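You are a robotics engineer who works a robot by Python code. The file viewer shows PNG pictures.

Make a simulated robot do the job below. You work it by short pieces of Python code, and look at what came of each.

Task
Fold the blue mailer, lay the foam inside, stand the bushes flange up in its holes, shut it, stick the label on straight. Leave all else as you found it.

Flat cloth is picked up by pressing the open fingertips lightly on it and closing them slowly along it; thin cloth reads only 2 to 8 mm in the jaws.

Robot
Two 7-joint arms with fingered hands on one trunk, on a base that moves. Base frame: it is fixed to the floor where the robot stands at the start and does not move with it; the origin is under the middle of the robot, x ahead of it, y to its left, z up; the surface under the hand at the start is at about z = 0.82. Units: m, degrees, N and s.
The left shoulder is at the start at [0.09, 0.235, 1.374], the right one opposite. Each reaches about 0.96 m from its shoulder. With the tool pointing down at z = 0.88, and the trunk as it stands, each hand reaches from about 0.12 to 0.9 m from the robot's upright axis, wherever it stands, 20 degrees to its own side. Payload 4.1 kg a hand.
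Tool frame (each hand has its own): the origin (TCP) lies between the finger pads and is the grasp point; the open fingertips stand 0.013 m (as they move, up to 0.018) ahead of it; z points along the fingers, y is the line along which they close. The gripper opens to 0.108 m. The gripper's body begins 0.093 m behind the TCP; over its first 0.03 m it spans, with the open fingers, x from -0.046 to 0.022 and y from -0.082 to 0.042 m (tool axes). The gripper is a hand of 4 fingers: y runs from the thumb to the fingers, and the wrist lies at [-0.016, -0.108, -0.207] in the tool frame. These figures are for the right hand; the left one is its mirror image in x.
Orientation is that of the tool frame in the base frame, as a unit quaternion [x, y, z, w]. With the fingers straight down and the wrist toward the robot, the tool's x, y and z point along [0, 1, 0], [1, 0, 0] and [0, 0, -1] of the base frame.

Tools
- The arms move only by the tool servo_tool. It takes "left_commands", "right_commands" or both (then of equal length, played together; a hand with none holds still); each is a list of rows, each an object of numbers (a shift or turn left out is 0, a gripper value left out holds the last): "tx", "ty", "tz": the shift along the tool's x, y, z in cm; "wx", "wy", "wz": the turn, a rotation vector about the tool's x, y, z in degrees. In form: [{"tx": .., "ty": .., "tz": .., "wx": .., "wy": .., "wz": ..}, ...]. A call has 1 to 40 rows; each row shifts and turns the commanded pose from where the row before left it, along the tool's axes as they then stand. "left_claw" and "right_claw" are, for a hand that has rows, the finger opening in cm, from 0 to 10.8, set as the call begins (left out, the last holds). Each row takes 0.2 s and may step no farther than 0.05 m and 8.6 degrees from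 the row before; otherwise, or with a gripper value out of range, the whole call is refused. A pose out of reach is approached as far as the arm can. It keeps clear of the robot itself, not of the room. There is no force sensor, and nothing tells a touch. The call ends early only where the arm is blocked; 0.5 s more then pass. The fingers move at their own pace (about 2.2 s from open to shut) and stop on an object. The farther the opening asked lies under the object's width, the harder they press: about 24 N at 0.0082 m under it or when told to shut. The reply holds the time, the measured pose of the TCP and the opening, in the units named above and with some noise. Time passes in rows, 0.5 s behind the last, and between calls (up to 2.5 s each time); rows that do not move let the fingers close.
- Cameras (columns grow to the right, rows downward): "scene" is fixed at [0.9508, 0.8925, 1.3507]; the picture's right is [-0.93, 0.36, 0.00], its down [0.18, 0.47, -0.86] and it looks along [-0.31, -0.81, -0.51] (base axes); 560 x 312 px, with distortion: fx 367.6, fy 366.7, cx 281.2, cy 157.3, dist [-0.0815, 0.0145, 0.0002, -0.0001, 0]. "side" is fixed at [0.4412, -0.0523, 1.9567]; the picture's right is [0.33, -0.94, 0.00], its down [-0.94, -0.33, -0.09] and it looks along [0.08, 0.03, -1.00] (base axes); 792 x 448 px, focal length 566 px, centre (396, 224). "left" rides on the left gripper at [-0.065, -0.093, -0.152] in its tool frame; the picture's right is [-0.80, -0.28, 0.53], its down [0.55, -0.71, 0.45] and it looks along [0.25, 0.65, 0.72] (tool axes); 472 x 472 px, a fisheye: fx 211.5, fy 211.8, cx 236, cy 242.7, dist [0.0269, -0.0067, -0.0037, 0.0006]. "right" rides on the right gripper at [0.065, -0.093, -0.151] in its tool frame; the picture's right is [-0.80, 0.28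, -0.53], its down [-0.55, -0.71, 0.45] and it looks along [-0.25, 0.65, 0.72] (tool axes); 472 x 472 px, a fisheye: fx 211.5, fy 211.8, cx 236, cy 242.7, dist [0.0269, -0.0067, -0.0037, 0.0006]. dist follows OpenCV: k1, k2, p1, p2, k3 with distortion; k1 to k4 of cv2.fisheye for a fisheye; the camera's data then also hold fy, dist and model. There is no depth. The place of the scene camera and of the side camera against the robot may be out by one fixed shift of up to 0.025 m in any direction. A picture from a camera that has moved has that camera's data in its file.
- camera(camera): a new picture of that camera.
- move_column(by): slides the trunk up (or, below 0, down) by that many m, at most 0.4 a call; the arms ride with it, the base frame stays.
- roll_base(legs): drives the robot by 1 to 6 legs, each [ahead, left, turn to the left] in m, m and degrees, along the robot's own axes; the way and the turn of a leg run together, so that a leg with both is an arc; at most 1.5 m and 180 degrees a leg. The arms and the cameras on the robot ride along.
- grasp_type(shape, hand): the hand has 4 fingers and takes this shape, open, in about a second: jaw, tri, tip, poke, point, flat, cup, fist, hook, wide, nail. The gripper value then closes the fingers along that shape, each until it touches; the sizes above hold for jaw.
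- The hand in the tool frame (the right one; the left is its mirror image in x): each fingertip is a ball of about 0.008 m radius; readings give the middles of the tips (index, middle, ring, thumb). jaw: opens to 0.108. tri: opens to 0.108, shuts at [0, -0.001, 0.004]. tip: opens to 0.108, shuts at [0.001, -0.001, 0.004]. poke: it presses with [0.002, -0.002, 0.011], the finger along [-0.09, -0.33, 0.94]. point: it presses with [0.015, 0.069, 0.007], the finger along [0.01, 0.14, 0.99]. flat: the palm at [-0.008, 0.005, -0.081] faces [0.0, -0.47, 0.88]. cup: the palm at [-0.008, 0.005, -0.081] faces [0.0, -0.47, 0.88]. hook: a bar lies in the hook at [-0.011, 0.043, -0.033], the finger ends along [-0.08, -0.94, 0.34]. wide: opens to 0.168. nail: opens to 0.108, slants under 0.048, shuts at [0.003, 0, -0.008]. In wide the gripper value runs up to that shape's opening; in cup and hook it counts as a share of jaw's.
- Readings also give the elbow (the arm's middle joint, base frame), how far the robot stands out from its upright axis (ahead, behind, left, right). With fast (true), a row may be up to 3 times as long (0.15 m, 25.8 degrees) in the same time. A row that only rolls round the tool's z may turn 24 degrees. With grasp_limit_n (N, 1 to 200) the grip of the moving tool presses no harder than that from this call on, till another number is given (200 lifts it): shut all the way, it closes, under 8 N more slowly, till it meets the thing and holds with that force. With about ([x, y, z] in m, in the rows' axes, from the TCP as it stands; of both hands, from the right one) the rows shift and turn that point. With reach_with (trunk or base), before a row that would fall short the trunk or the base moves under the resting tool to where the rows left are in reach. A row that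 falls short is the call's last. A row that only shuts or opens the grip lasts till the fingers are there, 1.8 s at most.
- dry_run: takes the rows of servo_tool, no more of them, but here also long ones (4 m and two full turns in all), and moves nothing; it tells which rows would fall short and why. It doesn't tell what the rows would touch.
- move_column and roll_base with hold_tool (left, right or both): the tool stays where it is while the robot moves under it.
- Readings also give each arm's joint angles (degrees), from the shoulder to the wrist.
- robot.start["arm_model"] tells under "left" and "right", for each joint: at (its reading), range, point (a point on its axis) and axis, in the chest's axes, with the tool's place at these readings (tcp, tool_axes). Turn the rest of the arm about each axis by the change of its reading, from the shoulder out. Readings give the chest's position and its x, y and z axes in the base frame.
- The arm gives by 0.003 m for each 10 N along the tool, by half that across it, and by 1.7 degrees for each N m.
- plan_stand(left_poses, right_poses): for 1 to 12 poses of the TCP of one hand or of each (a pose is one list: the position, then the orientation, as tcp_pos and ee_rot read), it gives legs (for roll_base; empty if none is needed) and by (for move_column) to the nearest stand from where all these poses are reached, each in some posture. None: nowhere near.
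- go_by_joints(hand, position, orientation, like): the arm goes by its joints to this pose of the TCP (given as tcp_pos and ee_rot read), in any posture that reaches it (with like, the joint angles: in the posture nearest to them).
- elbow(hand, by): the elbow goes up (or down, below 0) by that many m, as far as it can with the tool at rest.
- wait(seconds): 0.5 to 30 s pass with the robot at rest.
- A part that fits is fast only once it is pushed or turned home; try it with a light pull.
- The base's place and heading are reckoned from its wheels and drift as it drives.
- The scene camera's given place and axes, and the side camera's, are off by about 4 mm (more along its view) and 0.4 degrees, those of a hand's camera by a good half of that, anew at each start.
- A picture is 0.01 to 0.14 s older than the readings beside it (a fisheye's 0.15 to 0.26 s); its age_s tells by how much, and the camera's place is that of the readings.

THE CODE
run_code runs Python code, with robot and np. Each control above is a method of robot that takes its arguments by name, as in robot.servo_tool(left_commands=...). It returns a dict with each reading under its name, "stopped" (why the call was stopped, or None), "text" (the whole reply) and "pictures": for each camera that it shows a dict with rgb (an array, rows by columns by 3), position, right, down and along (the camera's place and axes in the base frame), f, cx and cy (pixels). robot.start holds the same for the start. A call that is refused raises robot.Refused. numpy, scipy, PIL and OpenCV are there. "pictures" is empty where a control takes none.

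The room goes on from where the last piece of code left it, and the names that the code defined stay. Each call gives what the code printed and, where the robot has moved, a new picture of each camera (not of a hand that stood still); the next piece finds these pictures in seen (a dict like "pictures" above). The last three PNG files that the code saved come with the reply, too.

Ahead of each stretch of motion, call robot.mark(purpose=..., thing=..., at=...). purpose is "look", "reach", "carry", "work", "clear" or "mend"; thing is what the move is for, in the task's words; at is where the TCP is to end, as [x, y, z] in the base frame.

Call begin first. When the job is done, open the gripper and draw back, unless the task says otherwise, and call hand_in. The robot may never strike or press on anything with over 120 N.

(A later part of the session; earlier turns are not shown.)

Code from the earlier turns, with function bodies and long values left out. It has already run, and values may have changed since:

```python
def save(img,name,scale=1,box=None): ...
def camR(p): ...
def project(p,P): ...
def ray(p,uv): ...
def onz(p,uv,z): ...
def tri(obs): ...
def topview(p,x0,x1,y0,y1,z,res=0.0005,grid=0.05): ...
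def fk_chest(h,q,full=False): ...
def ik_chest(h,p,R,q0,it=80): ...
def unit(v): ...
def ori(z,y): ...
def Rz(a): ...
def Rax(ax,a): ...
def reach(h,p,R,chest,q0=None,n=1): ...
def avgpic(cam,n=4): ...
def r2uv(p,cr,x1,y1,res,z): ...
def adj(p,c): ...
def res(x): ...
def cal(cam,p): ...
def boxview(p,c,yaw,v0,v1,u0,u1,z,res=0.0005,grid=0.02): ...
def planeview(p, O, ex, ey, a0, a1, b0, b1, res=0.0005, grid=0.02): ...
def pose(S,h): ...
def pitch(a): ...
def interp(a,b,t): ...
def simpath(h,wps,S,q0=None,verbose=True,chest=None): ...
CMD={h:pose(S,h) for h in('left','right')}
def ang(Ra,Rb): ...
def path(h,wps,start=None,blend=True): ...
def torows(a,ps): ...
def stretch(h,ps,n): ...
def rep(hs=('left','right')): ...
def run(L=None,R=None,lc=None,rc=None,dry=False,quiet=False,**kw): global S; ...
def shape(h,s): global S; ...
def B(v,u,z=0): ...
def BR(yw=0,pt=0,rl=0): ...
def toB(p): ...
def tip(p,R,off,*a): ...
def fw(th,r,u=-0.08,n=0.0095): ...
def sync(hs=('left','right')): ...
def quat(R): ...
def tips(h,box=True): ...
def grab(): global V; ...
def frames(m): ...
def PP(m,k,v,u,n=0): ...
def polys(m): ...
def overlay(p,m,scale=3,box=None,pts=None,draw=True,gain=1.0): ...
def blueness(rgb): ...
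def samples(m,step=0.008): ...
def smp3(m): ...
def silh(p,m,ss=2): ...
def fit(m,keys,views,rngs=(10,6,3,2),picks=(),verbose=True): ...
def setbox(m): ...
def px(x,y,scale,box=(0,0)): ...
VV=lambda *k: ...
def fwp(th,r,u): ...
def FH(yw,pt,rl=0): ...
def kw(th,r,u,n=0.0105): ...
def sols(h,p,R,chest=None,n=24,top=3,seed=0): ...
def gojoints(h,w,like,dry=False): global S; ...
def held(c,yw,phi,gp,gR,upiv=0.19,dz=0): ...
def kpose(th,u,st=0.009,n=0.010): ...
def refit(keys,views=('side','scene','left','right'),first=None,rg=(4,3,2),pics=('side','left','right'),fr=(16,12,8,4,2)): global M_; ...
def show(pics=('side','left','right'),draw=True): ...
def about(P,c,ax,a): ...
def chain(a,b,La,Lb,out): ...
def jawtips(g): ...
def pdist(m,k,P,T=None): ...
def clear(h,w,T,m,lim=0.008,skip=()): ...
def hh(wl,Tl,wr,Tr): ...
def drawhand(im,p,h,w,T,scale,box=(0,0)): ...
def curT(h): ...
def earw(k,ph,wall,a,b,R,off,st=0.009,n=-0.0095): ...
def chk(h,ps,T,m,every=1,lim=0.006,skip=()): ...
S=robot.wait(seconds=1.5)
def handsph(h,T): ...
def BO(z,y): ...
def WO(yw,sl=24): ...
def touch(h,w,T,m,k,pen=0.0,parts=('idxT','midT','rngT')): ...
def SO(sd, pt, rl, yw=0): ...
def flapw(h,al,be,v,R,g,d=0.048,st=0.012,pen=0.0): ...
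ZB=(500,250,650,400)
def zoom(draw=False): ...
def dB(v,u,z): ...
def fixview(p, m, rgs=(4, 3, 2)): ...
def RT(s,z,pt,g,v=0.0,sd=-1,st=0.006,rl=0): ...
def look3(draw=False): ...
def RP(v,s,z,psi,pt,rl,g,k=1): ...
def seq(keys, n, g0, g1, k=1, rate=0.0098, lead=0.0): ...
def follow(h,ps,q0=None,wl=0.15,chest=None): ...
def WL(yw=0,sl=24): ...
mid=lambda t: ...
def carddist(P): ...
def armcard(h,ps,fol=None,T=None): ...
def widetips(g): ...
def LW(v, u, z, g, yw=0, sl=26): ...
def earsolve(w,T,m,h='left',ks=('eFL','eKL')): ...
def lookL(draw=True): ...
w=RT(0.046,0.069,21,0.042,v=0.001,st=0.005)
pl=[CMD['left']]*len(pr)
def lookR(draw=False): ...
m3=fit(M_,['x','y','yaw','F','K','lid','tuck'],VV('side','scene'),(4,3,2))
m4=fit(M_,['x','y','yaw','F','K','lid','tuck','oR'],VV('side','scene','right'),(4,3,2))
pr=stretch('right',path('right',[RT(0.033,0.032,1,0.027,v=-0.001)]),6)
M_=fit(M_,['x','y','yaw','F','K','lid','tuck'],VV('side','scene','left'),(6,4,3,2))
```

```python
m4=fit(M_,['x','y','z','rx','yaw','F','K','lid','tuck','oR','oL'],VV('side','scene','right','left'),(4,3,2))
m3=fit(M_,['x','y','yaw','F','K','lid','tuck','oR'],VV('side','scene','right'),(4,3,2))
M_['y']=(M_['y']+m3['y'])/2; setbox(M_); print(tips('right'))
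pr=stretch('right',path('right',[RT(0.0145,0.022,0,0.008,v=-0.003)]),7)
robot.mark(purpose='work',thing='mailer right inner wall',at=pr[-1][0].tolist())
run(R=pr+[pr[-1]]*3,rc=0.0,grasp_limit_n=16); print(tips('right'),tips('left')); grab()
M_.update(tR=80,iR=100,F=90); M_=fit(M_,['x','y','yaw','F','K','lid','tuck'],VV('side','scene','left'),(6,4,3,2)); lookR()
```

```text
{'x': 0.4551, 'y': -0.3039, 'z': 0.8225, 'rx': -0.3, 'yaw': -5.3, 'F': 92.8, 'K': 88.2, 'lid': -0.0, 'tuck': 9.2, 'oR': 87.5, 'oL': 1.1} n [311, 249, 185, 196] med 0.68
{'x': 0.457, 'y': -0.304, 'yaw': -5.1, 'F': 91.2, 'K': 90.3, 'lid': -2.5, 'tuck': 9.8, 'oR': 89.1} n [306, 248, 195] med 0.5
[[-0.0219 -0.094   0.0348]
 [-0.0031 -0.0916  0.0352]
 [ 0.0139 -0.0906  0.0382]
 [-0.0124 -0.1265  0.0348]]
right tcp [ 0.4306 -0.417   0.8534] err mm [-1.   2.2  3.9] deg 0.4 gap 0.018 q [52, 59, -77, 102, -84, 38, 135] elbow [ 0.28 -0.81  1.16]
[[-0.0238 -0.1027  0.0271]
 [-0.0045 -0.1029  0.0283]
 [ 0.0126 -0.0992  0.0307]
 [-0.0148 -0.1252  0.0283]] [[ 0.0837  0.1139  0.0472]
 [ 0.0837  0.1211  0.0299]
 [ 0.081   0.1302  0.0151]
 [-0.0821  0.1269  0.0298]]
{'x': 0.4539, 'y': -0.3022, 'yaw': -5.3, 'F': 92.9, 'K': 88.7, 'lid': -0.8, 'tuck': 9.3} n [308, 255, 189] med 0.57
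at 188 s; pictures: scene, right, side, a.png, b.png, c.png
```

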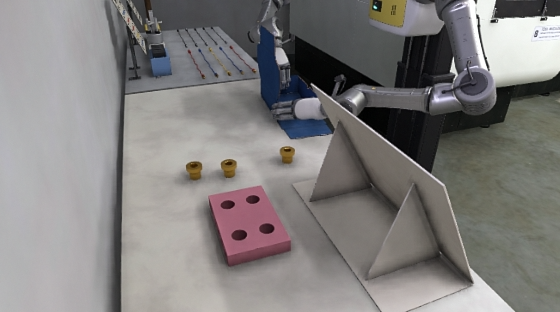

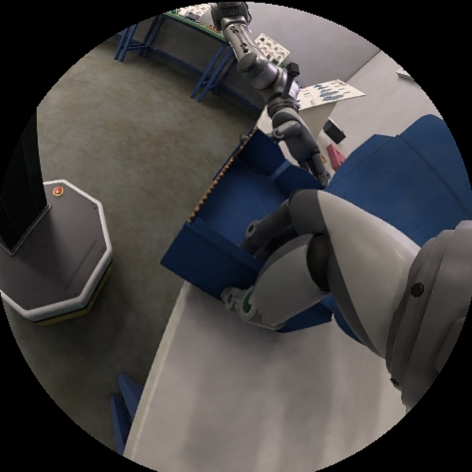

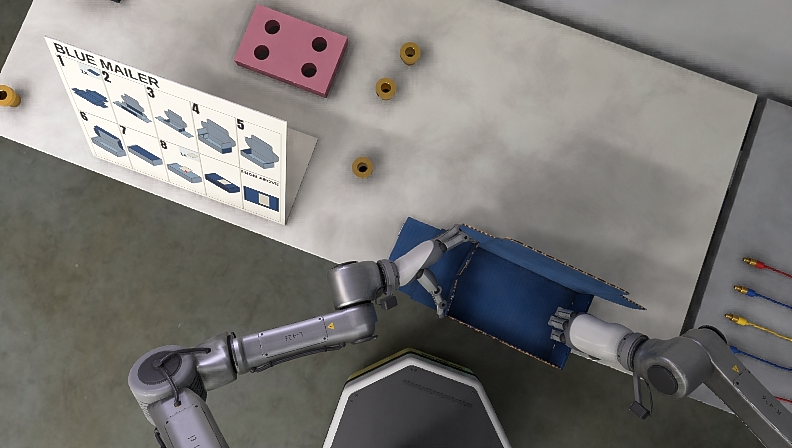

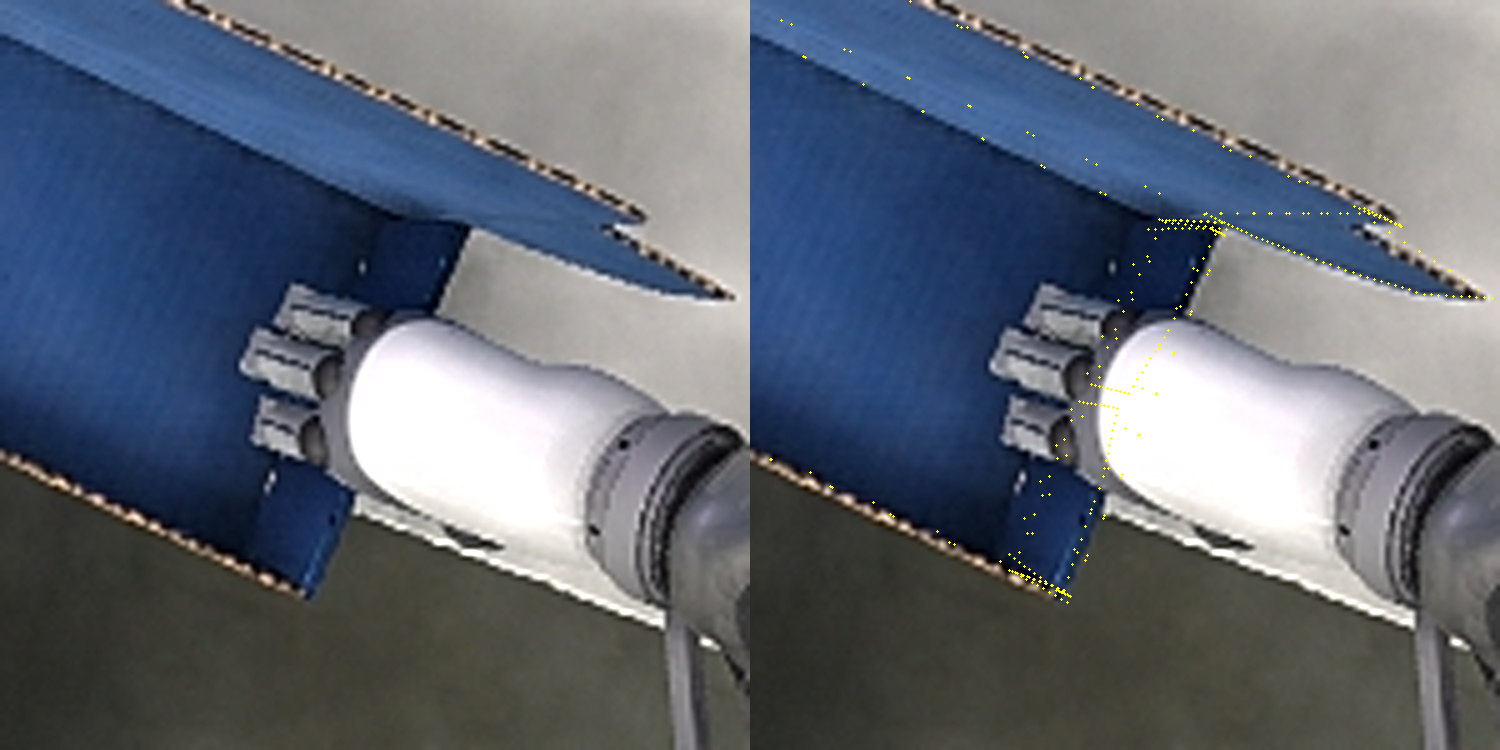

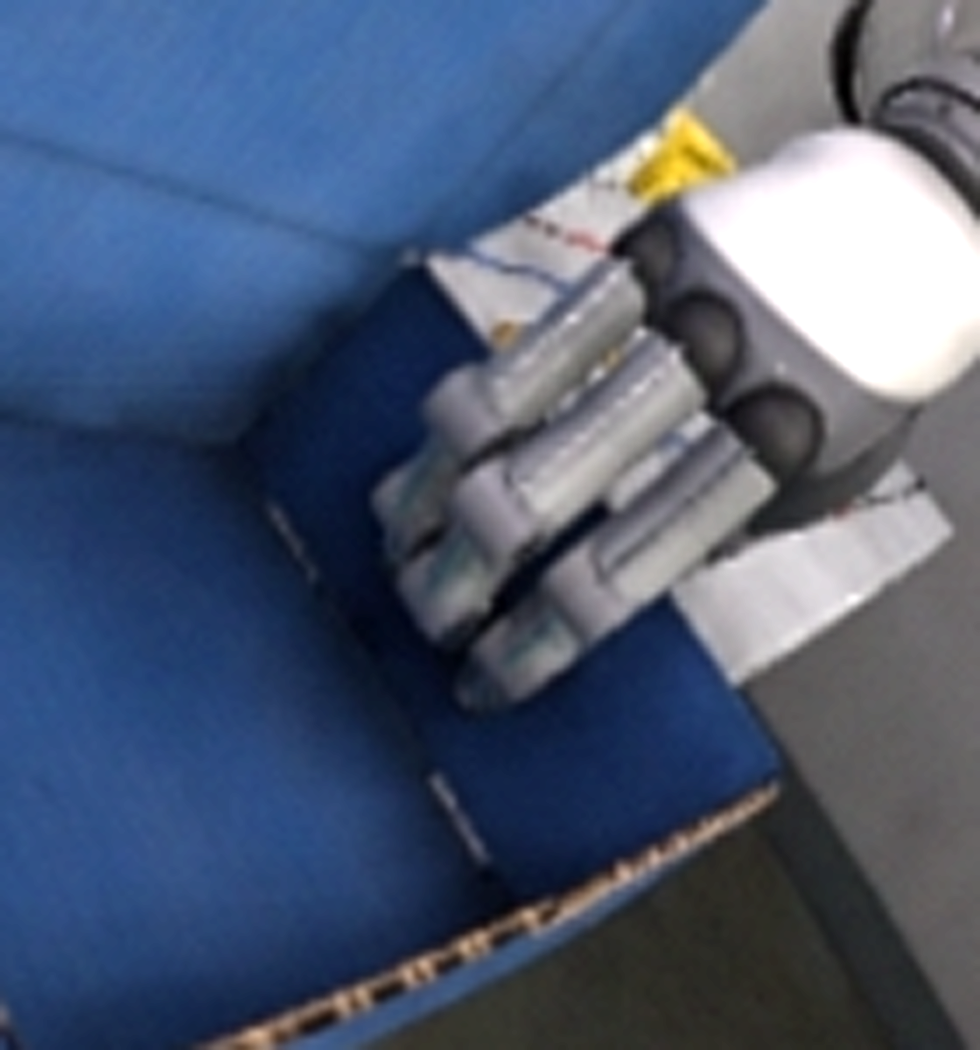

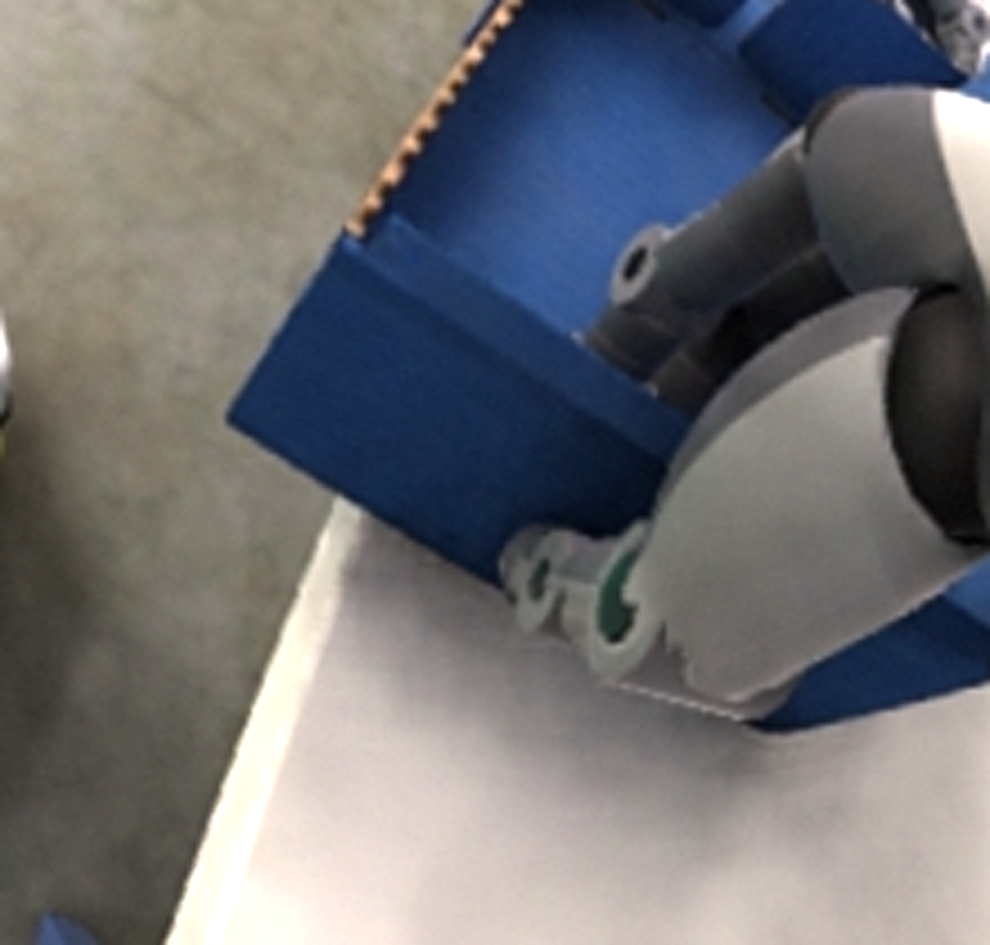

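```python
w=(CMD['right'][0]+dB(0,0.001,-0.003),CMD['right'][1],0.001)
run(R=path('right',[w])+[w[:2]]*2,grasp_limit_n=24); print(tips('right'),S['right_fingertips']); 
A={c:cal(c,avgpic(c,6)) for c in ('left','side','right')}
save(overlay(A['left'],M_,10,(295,235,400,340),draw=False,gain=2.4),'a.png'); save(overlay(A['side'],M_,11,(520,280,610,380),draw=False,gain=2.2),'b.png'); save(overlay(A['right'],M_,9,(150,195,270,300),draw=False,gain=2.2),'c.png')
```

```text
right tcp [ 0.4319 -0.4183  0.854 ] err mm [ 0.2 -0.1  7.5] deg 0.4 gap 0.0151 q [52, 58, -77, 102, -84, 38, 135] elbow [ 0.28 -0.8   1.16]
[[-0.0215 -0.106   0.0282]
 [-0.0039 -0.1051  0.0292]
 [ 0.0141 -0.105   0.0319]
 [-0.0132 -0.126   0.0303]] [[0.0087, 0.0103, 0.0023], [-0.0089, 0.0113, 0.0014], [-0.0269, 0.0115, -0.0012], [0.0003, -0.0096, 0.0002]]
at 189 s; pictures: scene, side, a.png, b.png, c.png
```

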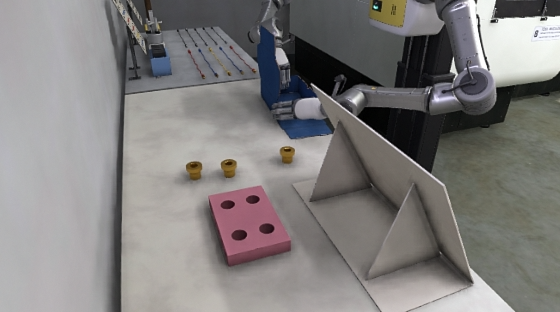

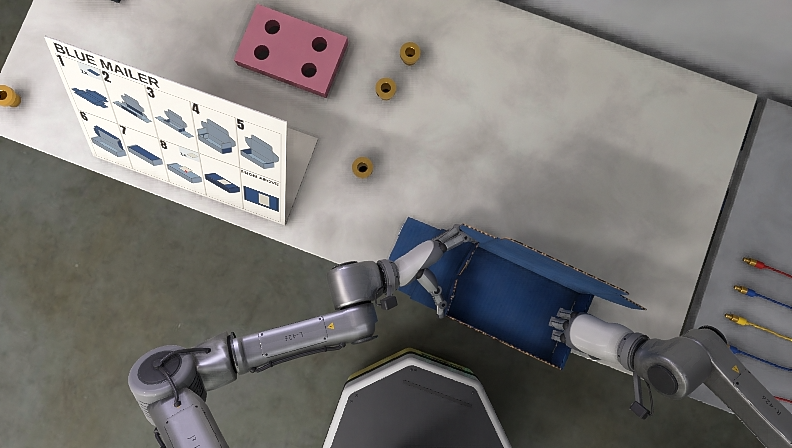

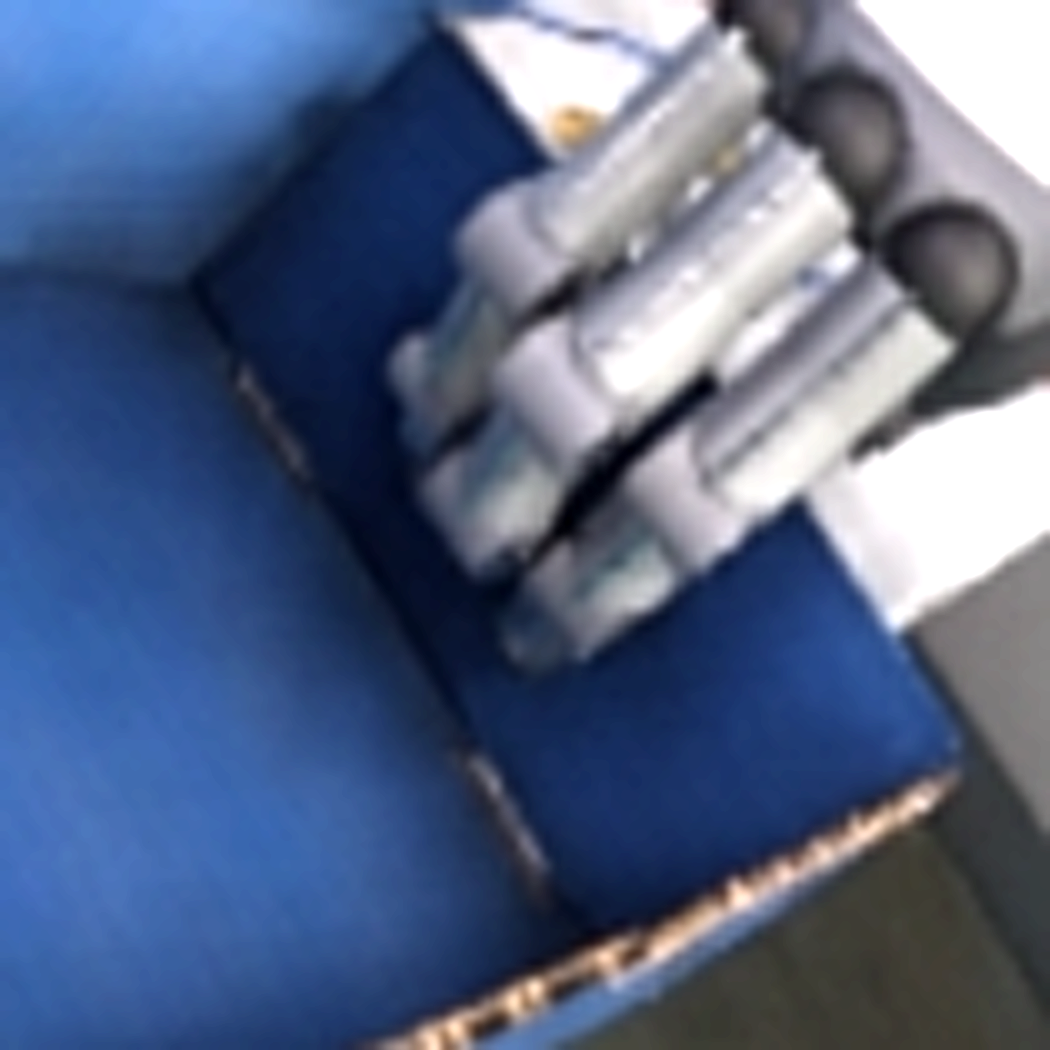

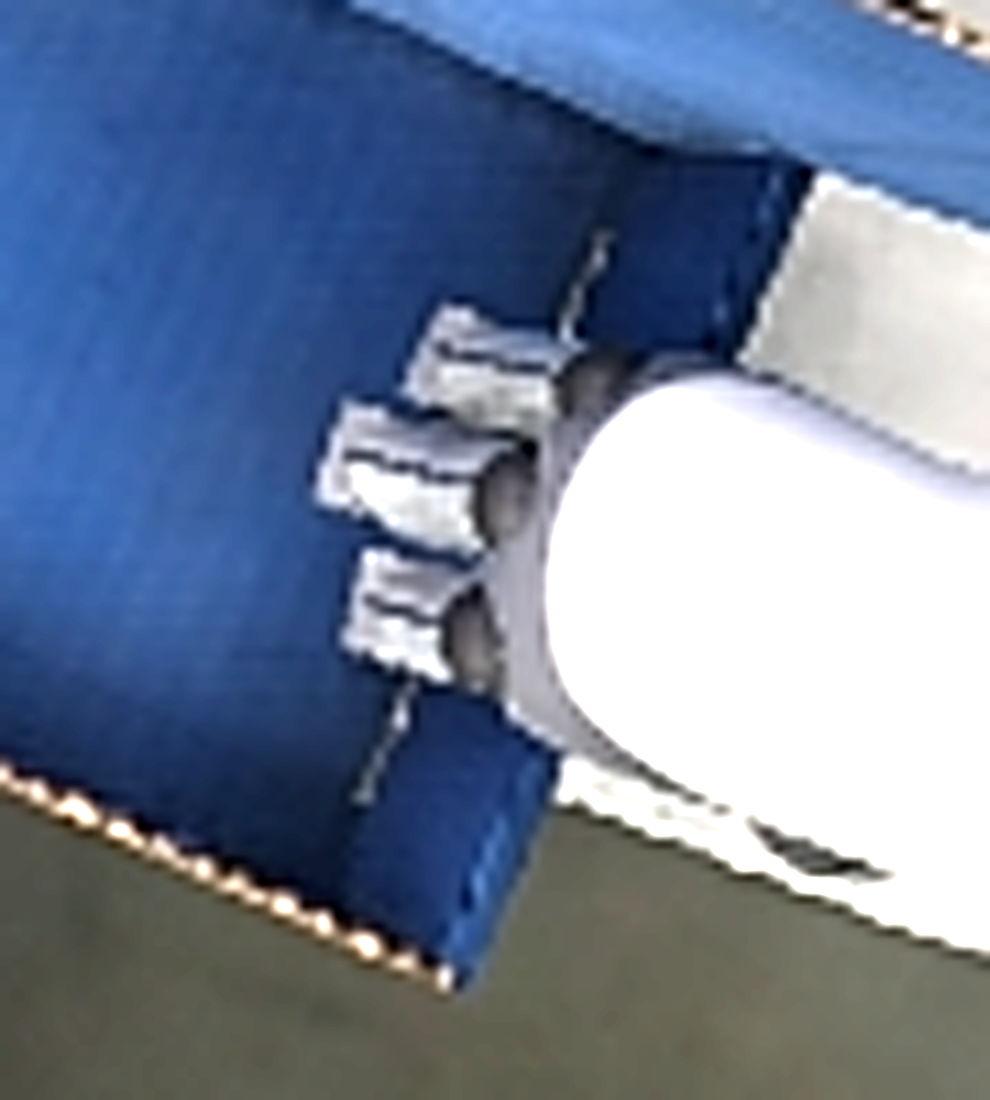

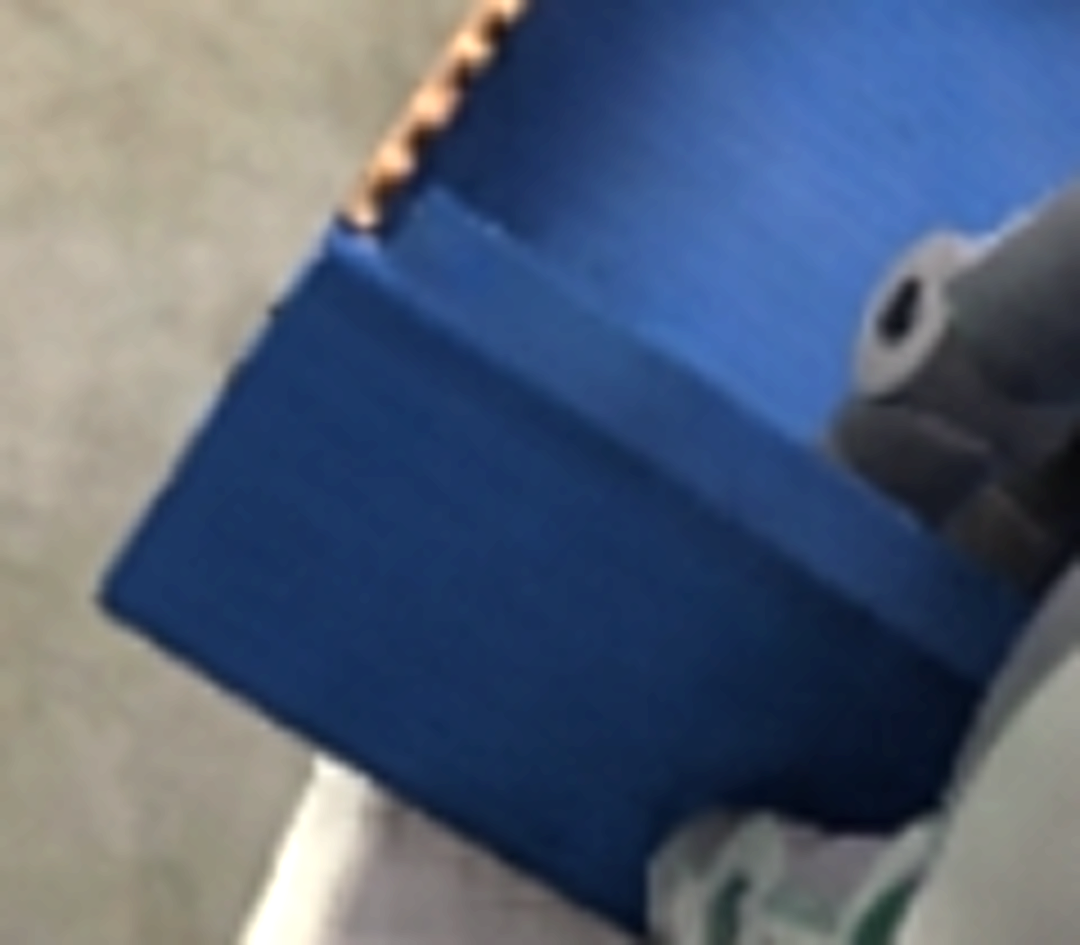

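```python
w=(CMD['right'][0]+dB(0,0.001,0.007),CMD['right'][1],0.004)
robot.mark(purpose='work',thing='mailer right inner wall',at=w[0].tolist())
run(R=path('right',[w])+[w[:2]]*2,rc=2.8); print(tips('right'),S['right_fingertips']); 
A={c:cal(c,avgpic(c,6)) for c in ('left','side','right')}
save(overlay(A['left'],M_,10,(295,235,400,340),draw=False,gain=2.4),'a.png'); save(overlay(A['side'],M_,11,(520,280,610,380),draw=False,gain=2.2),'b.png'); save(overlay(A['right'],M_,9,(150,195,270,300),draw=False,gain=2.2),'c.png')
```

```text
right tcp [ 0.43   -0.4167  0.8528] err mm [-1.8  0.5 -0.7] deg 0.3 gap 0.0306 q [52, 58, -77, 102, -84, 38, 136] elbow [ 0.28 -0.8   1.17]
[[-0.0225 -0.0906  0.0252]
 [-0.0047 -0.0904  0.0252]
 [ 0.0123 -0.0929  0.0291]
 [-0.0138 -0.1391  0.0259]] [[0.0077, 0.0243, 0.004], [-0.0101, 0.0246, 0.0041], [-0.0271, 0.0221, 0.0003], [-0.0011, -0.0241, 0.0034]]
at 192 s; pictures: scene, right, side, a.png, b.png, c.png
```

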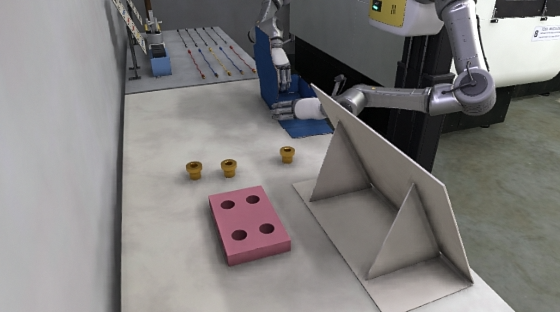

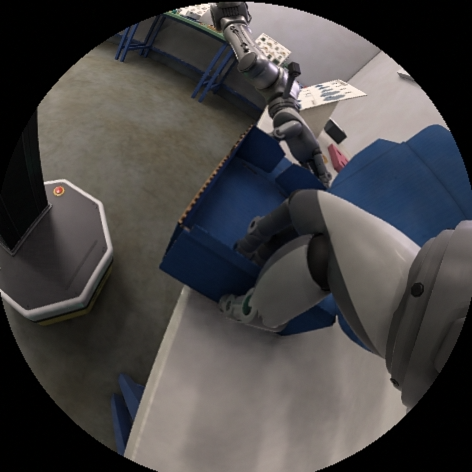

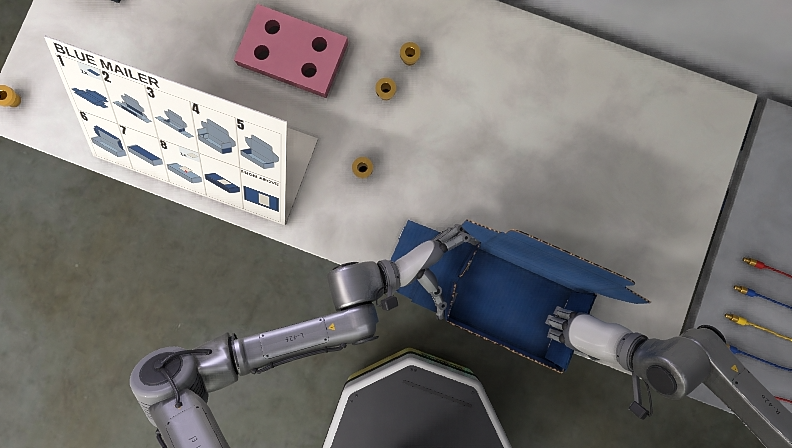

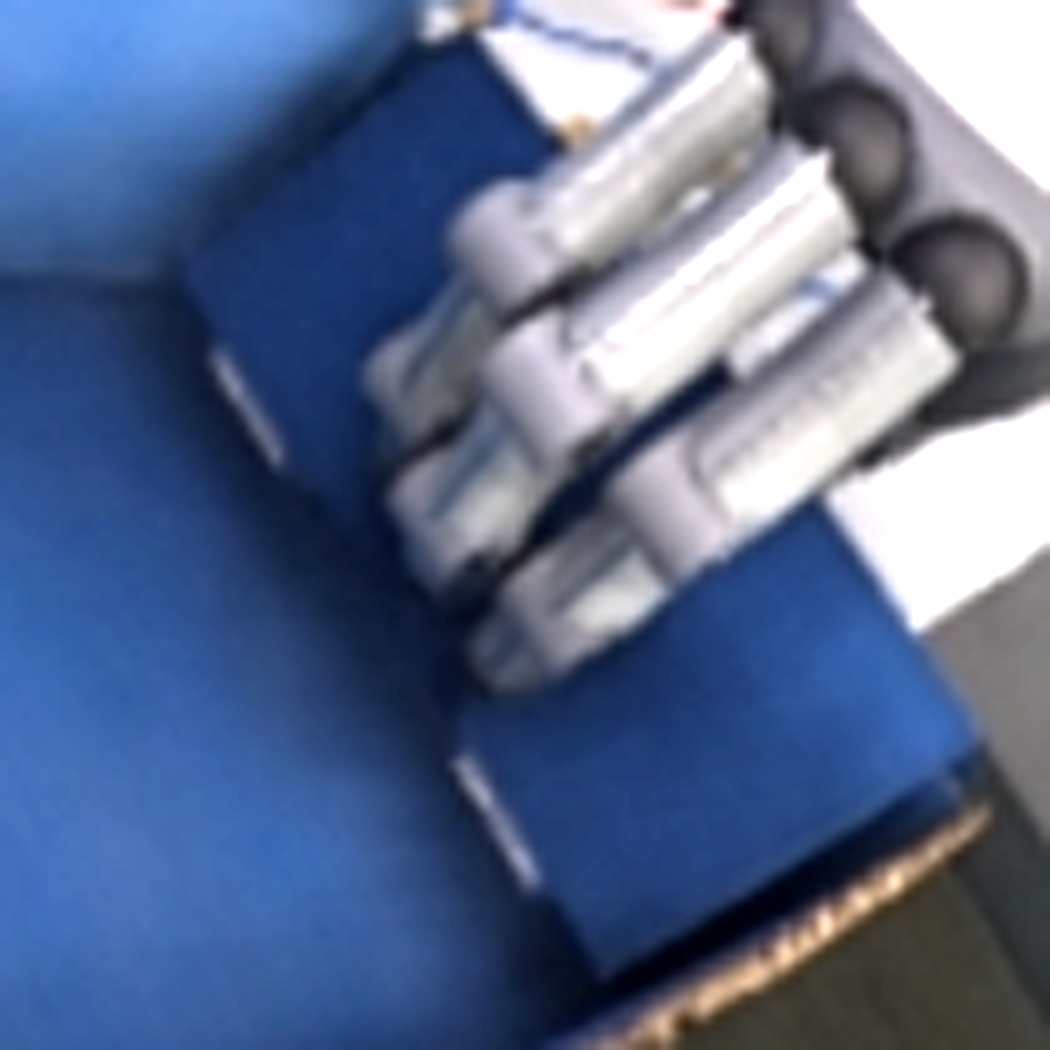

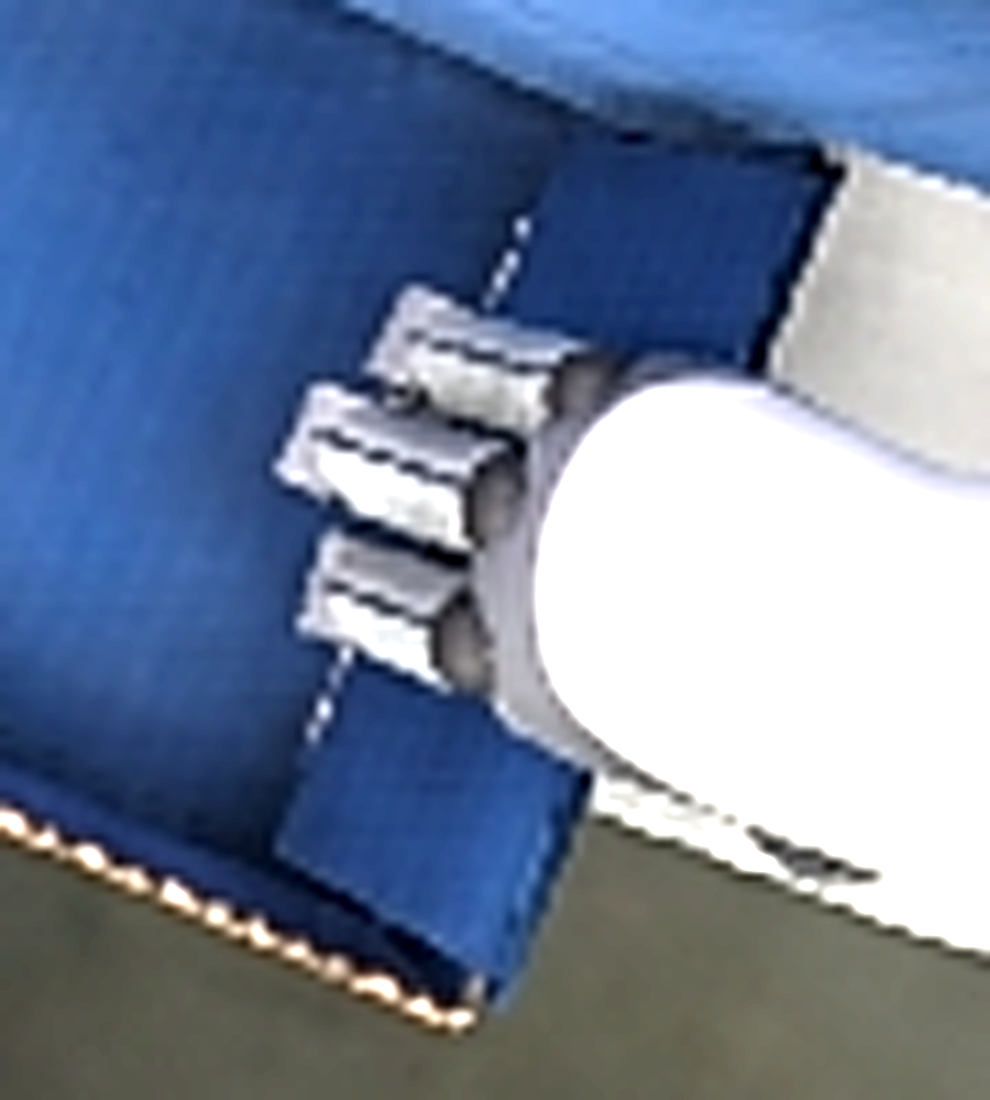

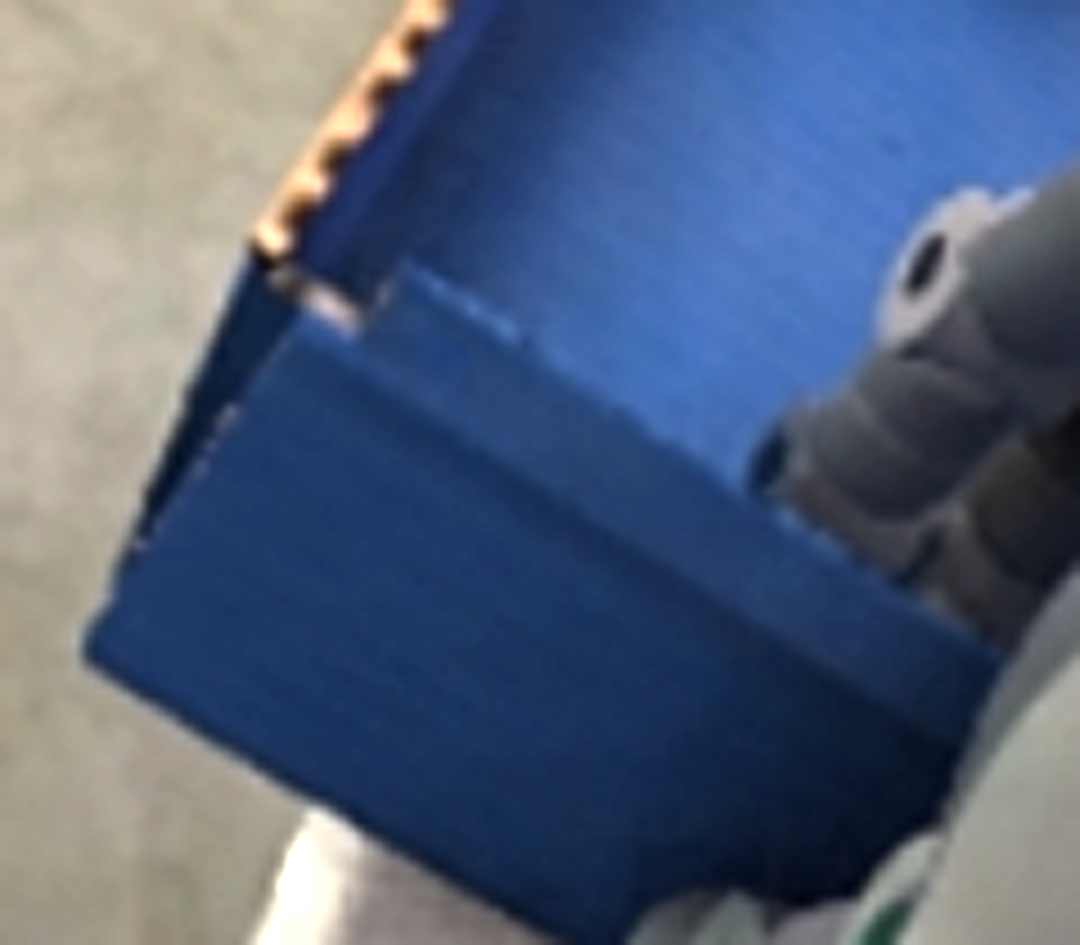

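```python
grab(); M_.update(F=85,K=85,oR=85,tR=35,iR=125)
m1=fit(M_,['x','y','yaw','F','K','lid','tuck'],VV('side','scene','left'),(8,6,4,3,2)); m3=fit(m1,['x','y','yaw','F','K','lid','tuck'],VV('side','scene'),(4,3,2)); m4=fit(m1,['x','y','yaw','F','K','lid','tuck','oR'],VV('side','scene','right'),(4,3,2))
M_=dict(m4)
for k in('x','y','yaw','F','K'): M_[k]=(m1[k]+m3[k]+m4[k])/3
setbox(M_); print(tips('left'),tips('right'),S['left_finger_gap']); lookL(); save(overlay(V['right'],M_,4.5,(110,170,330,380),gain=1.7),'c.png')
```

```text
{'x': 0.4501, 'y': -0.3049, 'yaw': -4.5, 'F': 88.7, 'K': 82.6, 'lid': 3.0, 'tuck': 3.9} n [208, 244, 218] med 0.74
{'x': 0.4532, 'y': -0.3024, 'yaw': -4.3, 'F': 87.0, 'K': 84.2, 'lid': 1.9, 'tuck': 3.0} n [200, 241] med 0.54
{'x': 0.4474, 'y': -0.3053, 'yaw': -4.3, 'F': 90.1, 'K': 79.8, 'lid': 6.1, 'tuck': 3.7, 'oR': 89.0} n [264, 237, 226] med 0.72
[[ 0.0889  0.1135  0.0488]
 [ 0.0911  0.121   0.0313]
 [ 0.0885  0.1302  0.0165]
 [-0.0719  0.1267  0.0312]] [[-0.0189 -0.0893  0.0252]
 [-0.0011 -0.0893  0.0252]
 [ 0.0158 -0.092   0.0291]
 [-0.0109 -0.1378  0.0259]] 0.1529
at 192 s; pictures: a.png, b.png, c.png
```

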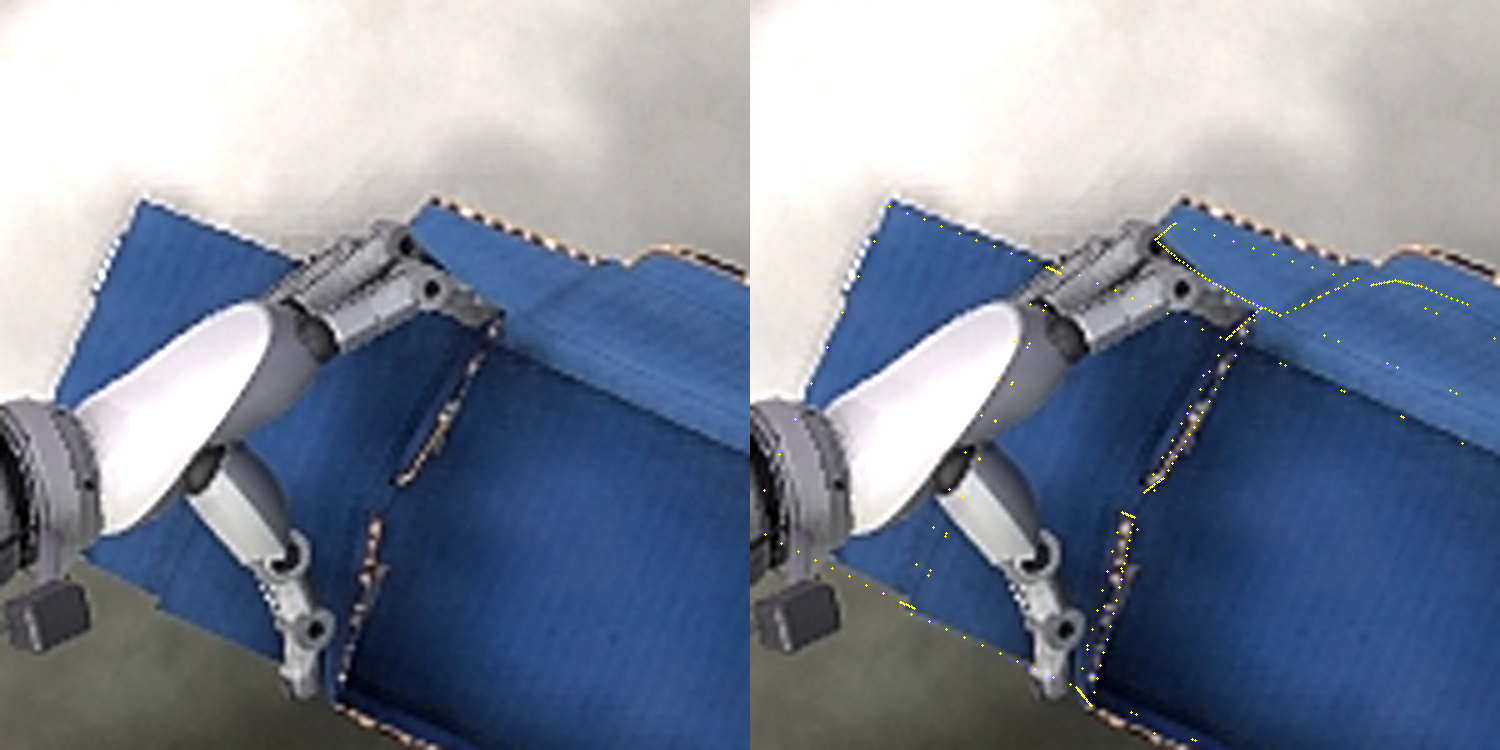

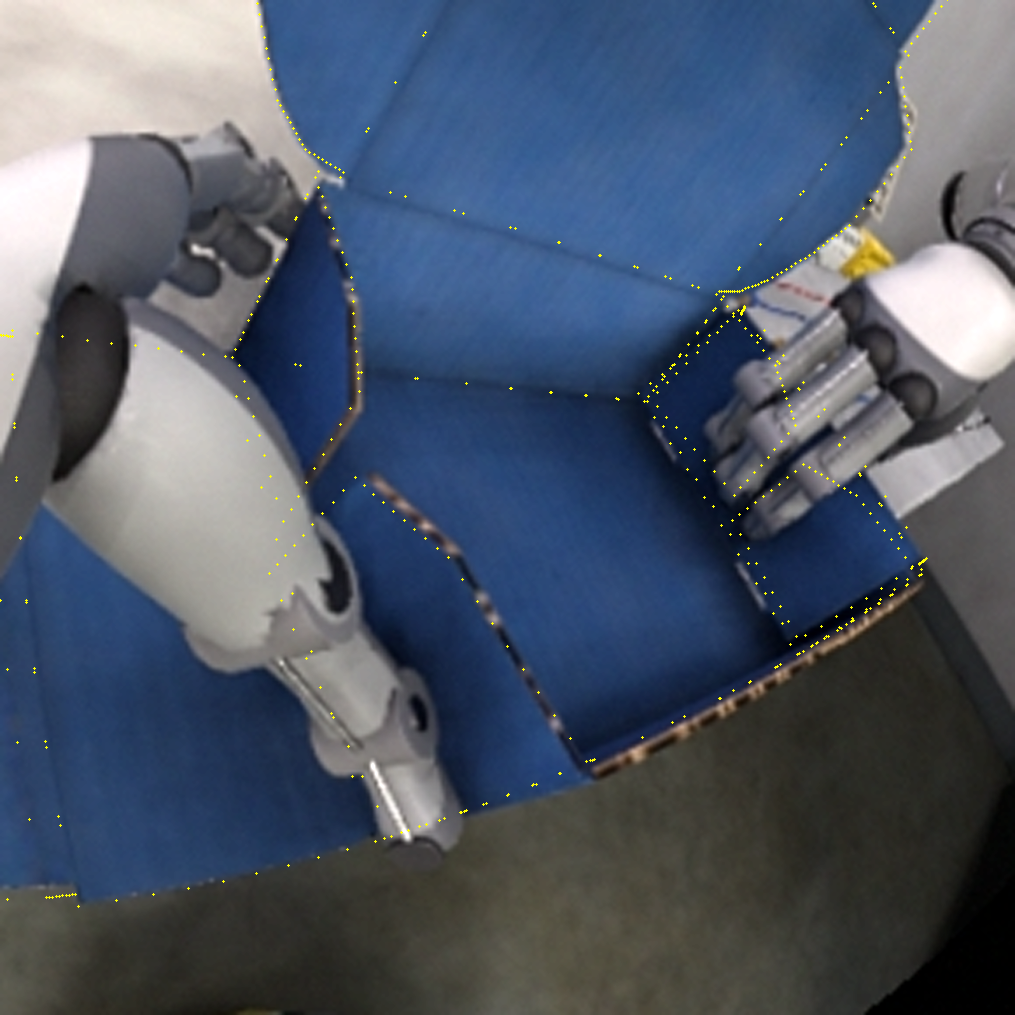

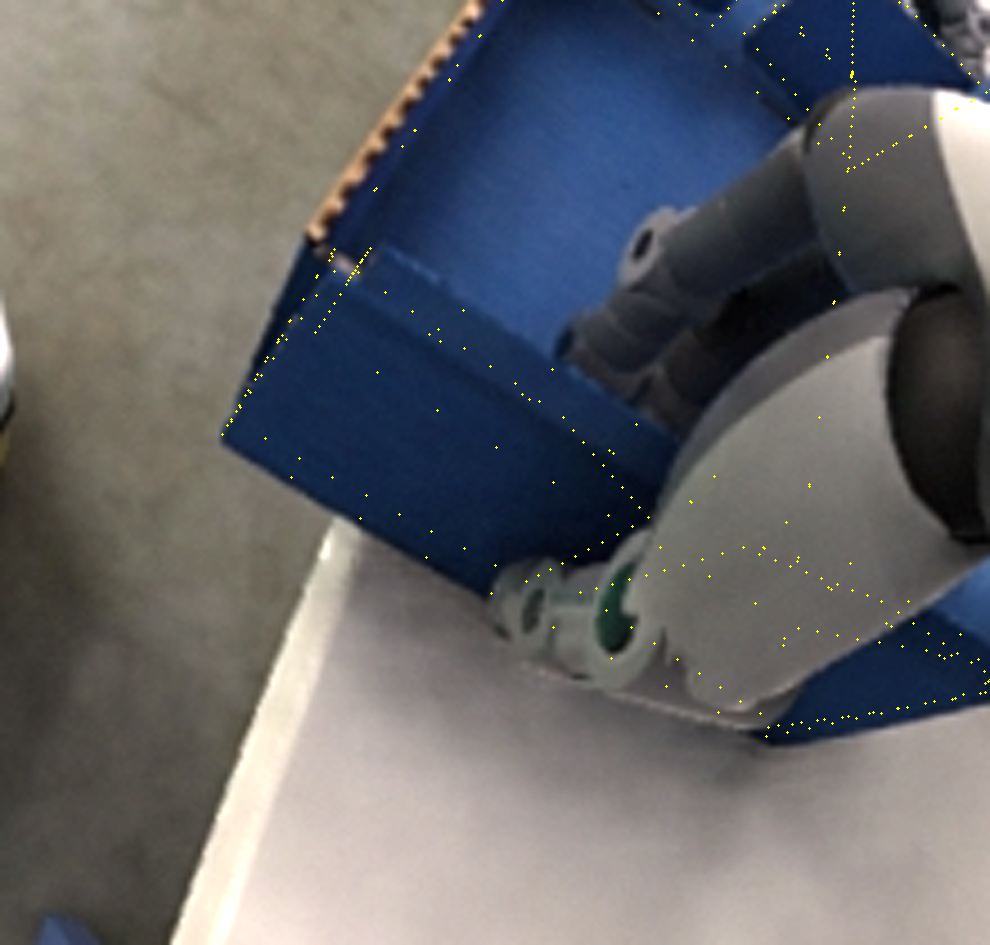

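```python
wr=(CMD['right'][0]+dB(0,0,-0.003),CMD['right'][1],0.001); wl=(CMD['left'][0]+dB(-0.002,0.0,0.001),CMD['left'][1],0.0005)
robot.mark(purpose='mend',thing='mailer front and back walls',at=wl[0].tolist())
run(L=path('left',[wl])+[wl[:2]],R=path('right',[wr]),lc=16.8,rc=1.9,grasp_limit_n=12); grab()
def fit3(keys=('x','y','yaw','F','K','lid','tuck'),rg=(6,4,3,2),vs=(('left',),(),('right',))):
    global M_
    keys=list(keys); m1=fit(M_,keys,VV('side','scene'),rg,verbose=False); ms=[fit(m1,keys,VV('side','scene',*v),(3,2)) for v in vs]
    M_=dict(m1); M_.update({k:float(np.mean([m[k] for m in ms])) for k in keys}); setbox(M_)
M_.update(F=85,K=85,lid=1,tuck=4,iR=135); fit3(); print(tips('left'),tips('right')); lookL(); save(overlay(V['right'],M_,4.5,(110,170,330,380),gain=1.7),'c.png')
```

```text
left tcp [ 0.4618 -0.1946  0.8585] err mm [ 0.1  1.  -0.5] deg 0.4 gap 0.1652 q [14, 52, -51, 115, 49, -12, 66] elbow [0.12 0.23 1.02]
right tcp [ 0.4297 -0.4172  0.8505] err mm [-2.1  0.   0. ] deg 0.3 gap 0.0172 q [52, 58, -77, 102, -84, 38, 135] elbow [ 0.28 -0.81  1.16]
{'x': 0.4507, 'y': -0.3024, 'yaw': -4.4, 'F': 87.8, 'K': 82.5, 'lid': 2.8, 'tuck': 3.0} n [207, 235, 224] med 0.55
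{'x': 0.4528, 'y': -0.3017, 'yaw': -4.3, 'F': 86.7, 'K': 84.4, 'lid': 0.6, 'tuck': 4.2} n [205, 233] med 0.5
{'x': 0.4508, 'y': -0.3025, 'yaw': -4.6, 'F': 87.1, 'K': 82.1, 'lid': 3.4, 'tuck': 3.4} n [202, 235, 166] med 0.72
[[ 0.0945  0.1168  0.0511]
 [ 0.0951  0.1254  0.0337]
 [ 0.0955  0.1366  0.0205]
 [-0.0869  0.1312  0.0339]] [[-0.021  -0.0985  0.0231]
 [-0.0039 -0.098   0.0219]
 [ 0.0148 -0.0967  0.0272]
 [-0.0131 -0.1315  0.0236]]
at 194 s; pictures: scene, right, left, side, a.png, b.png, c.png
```

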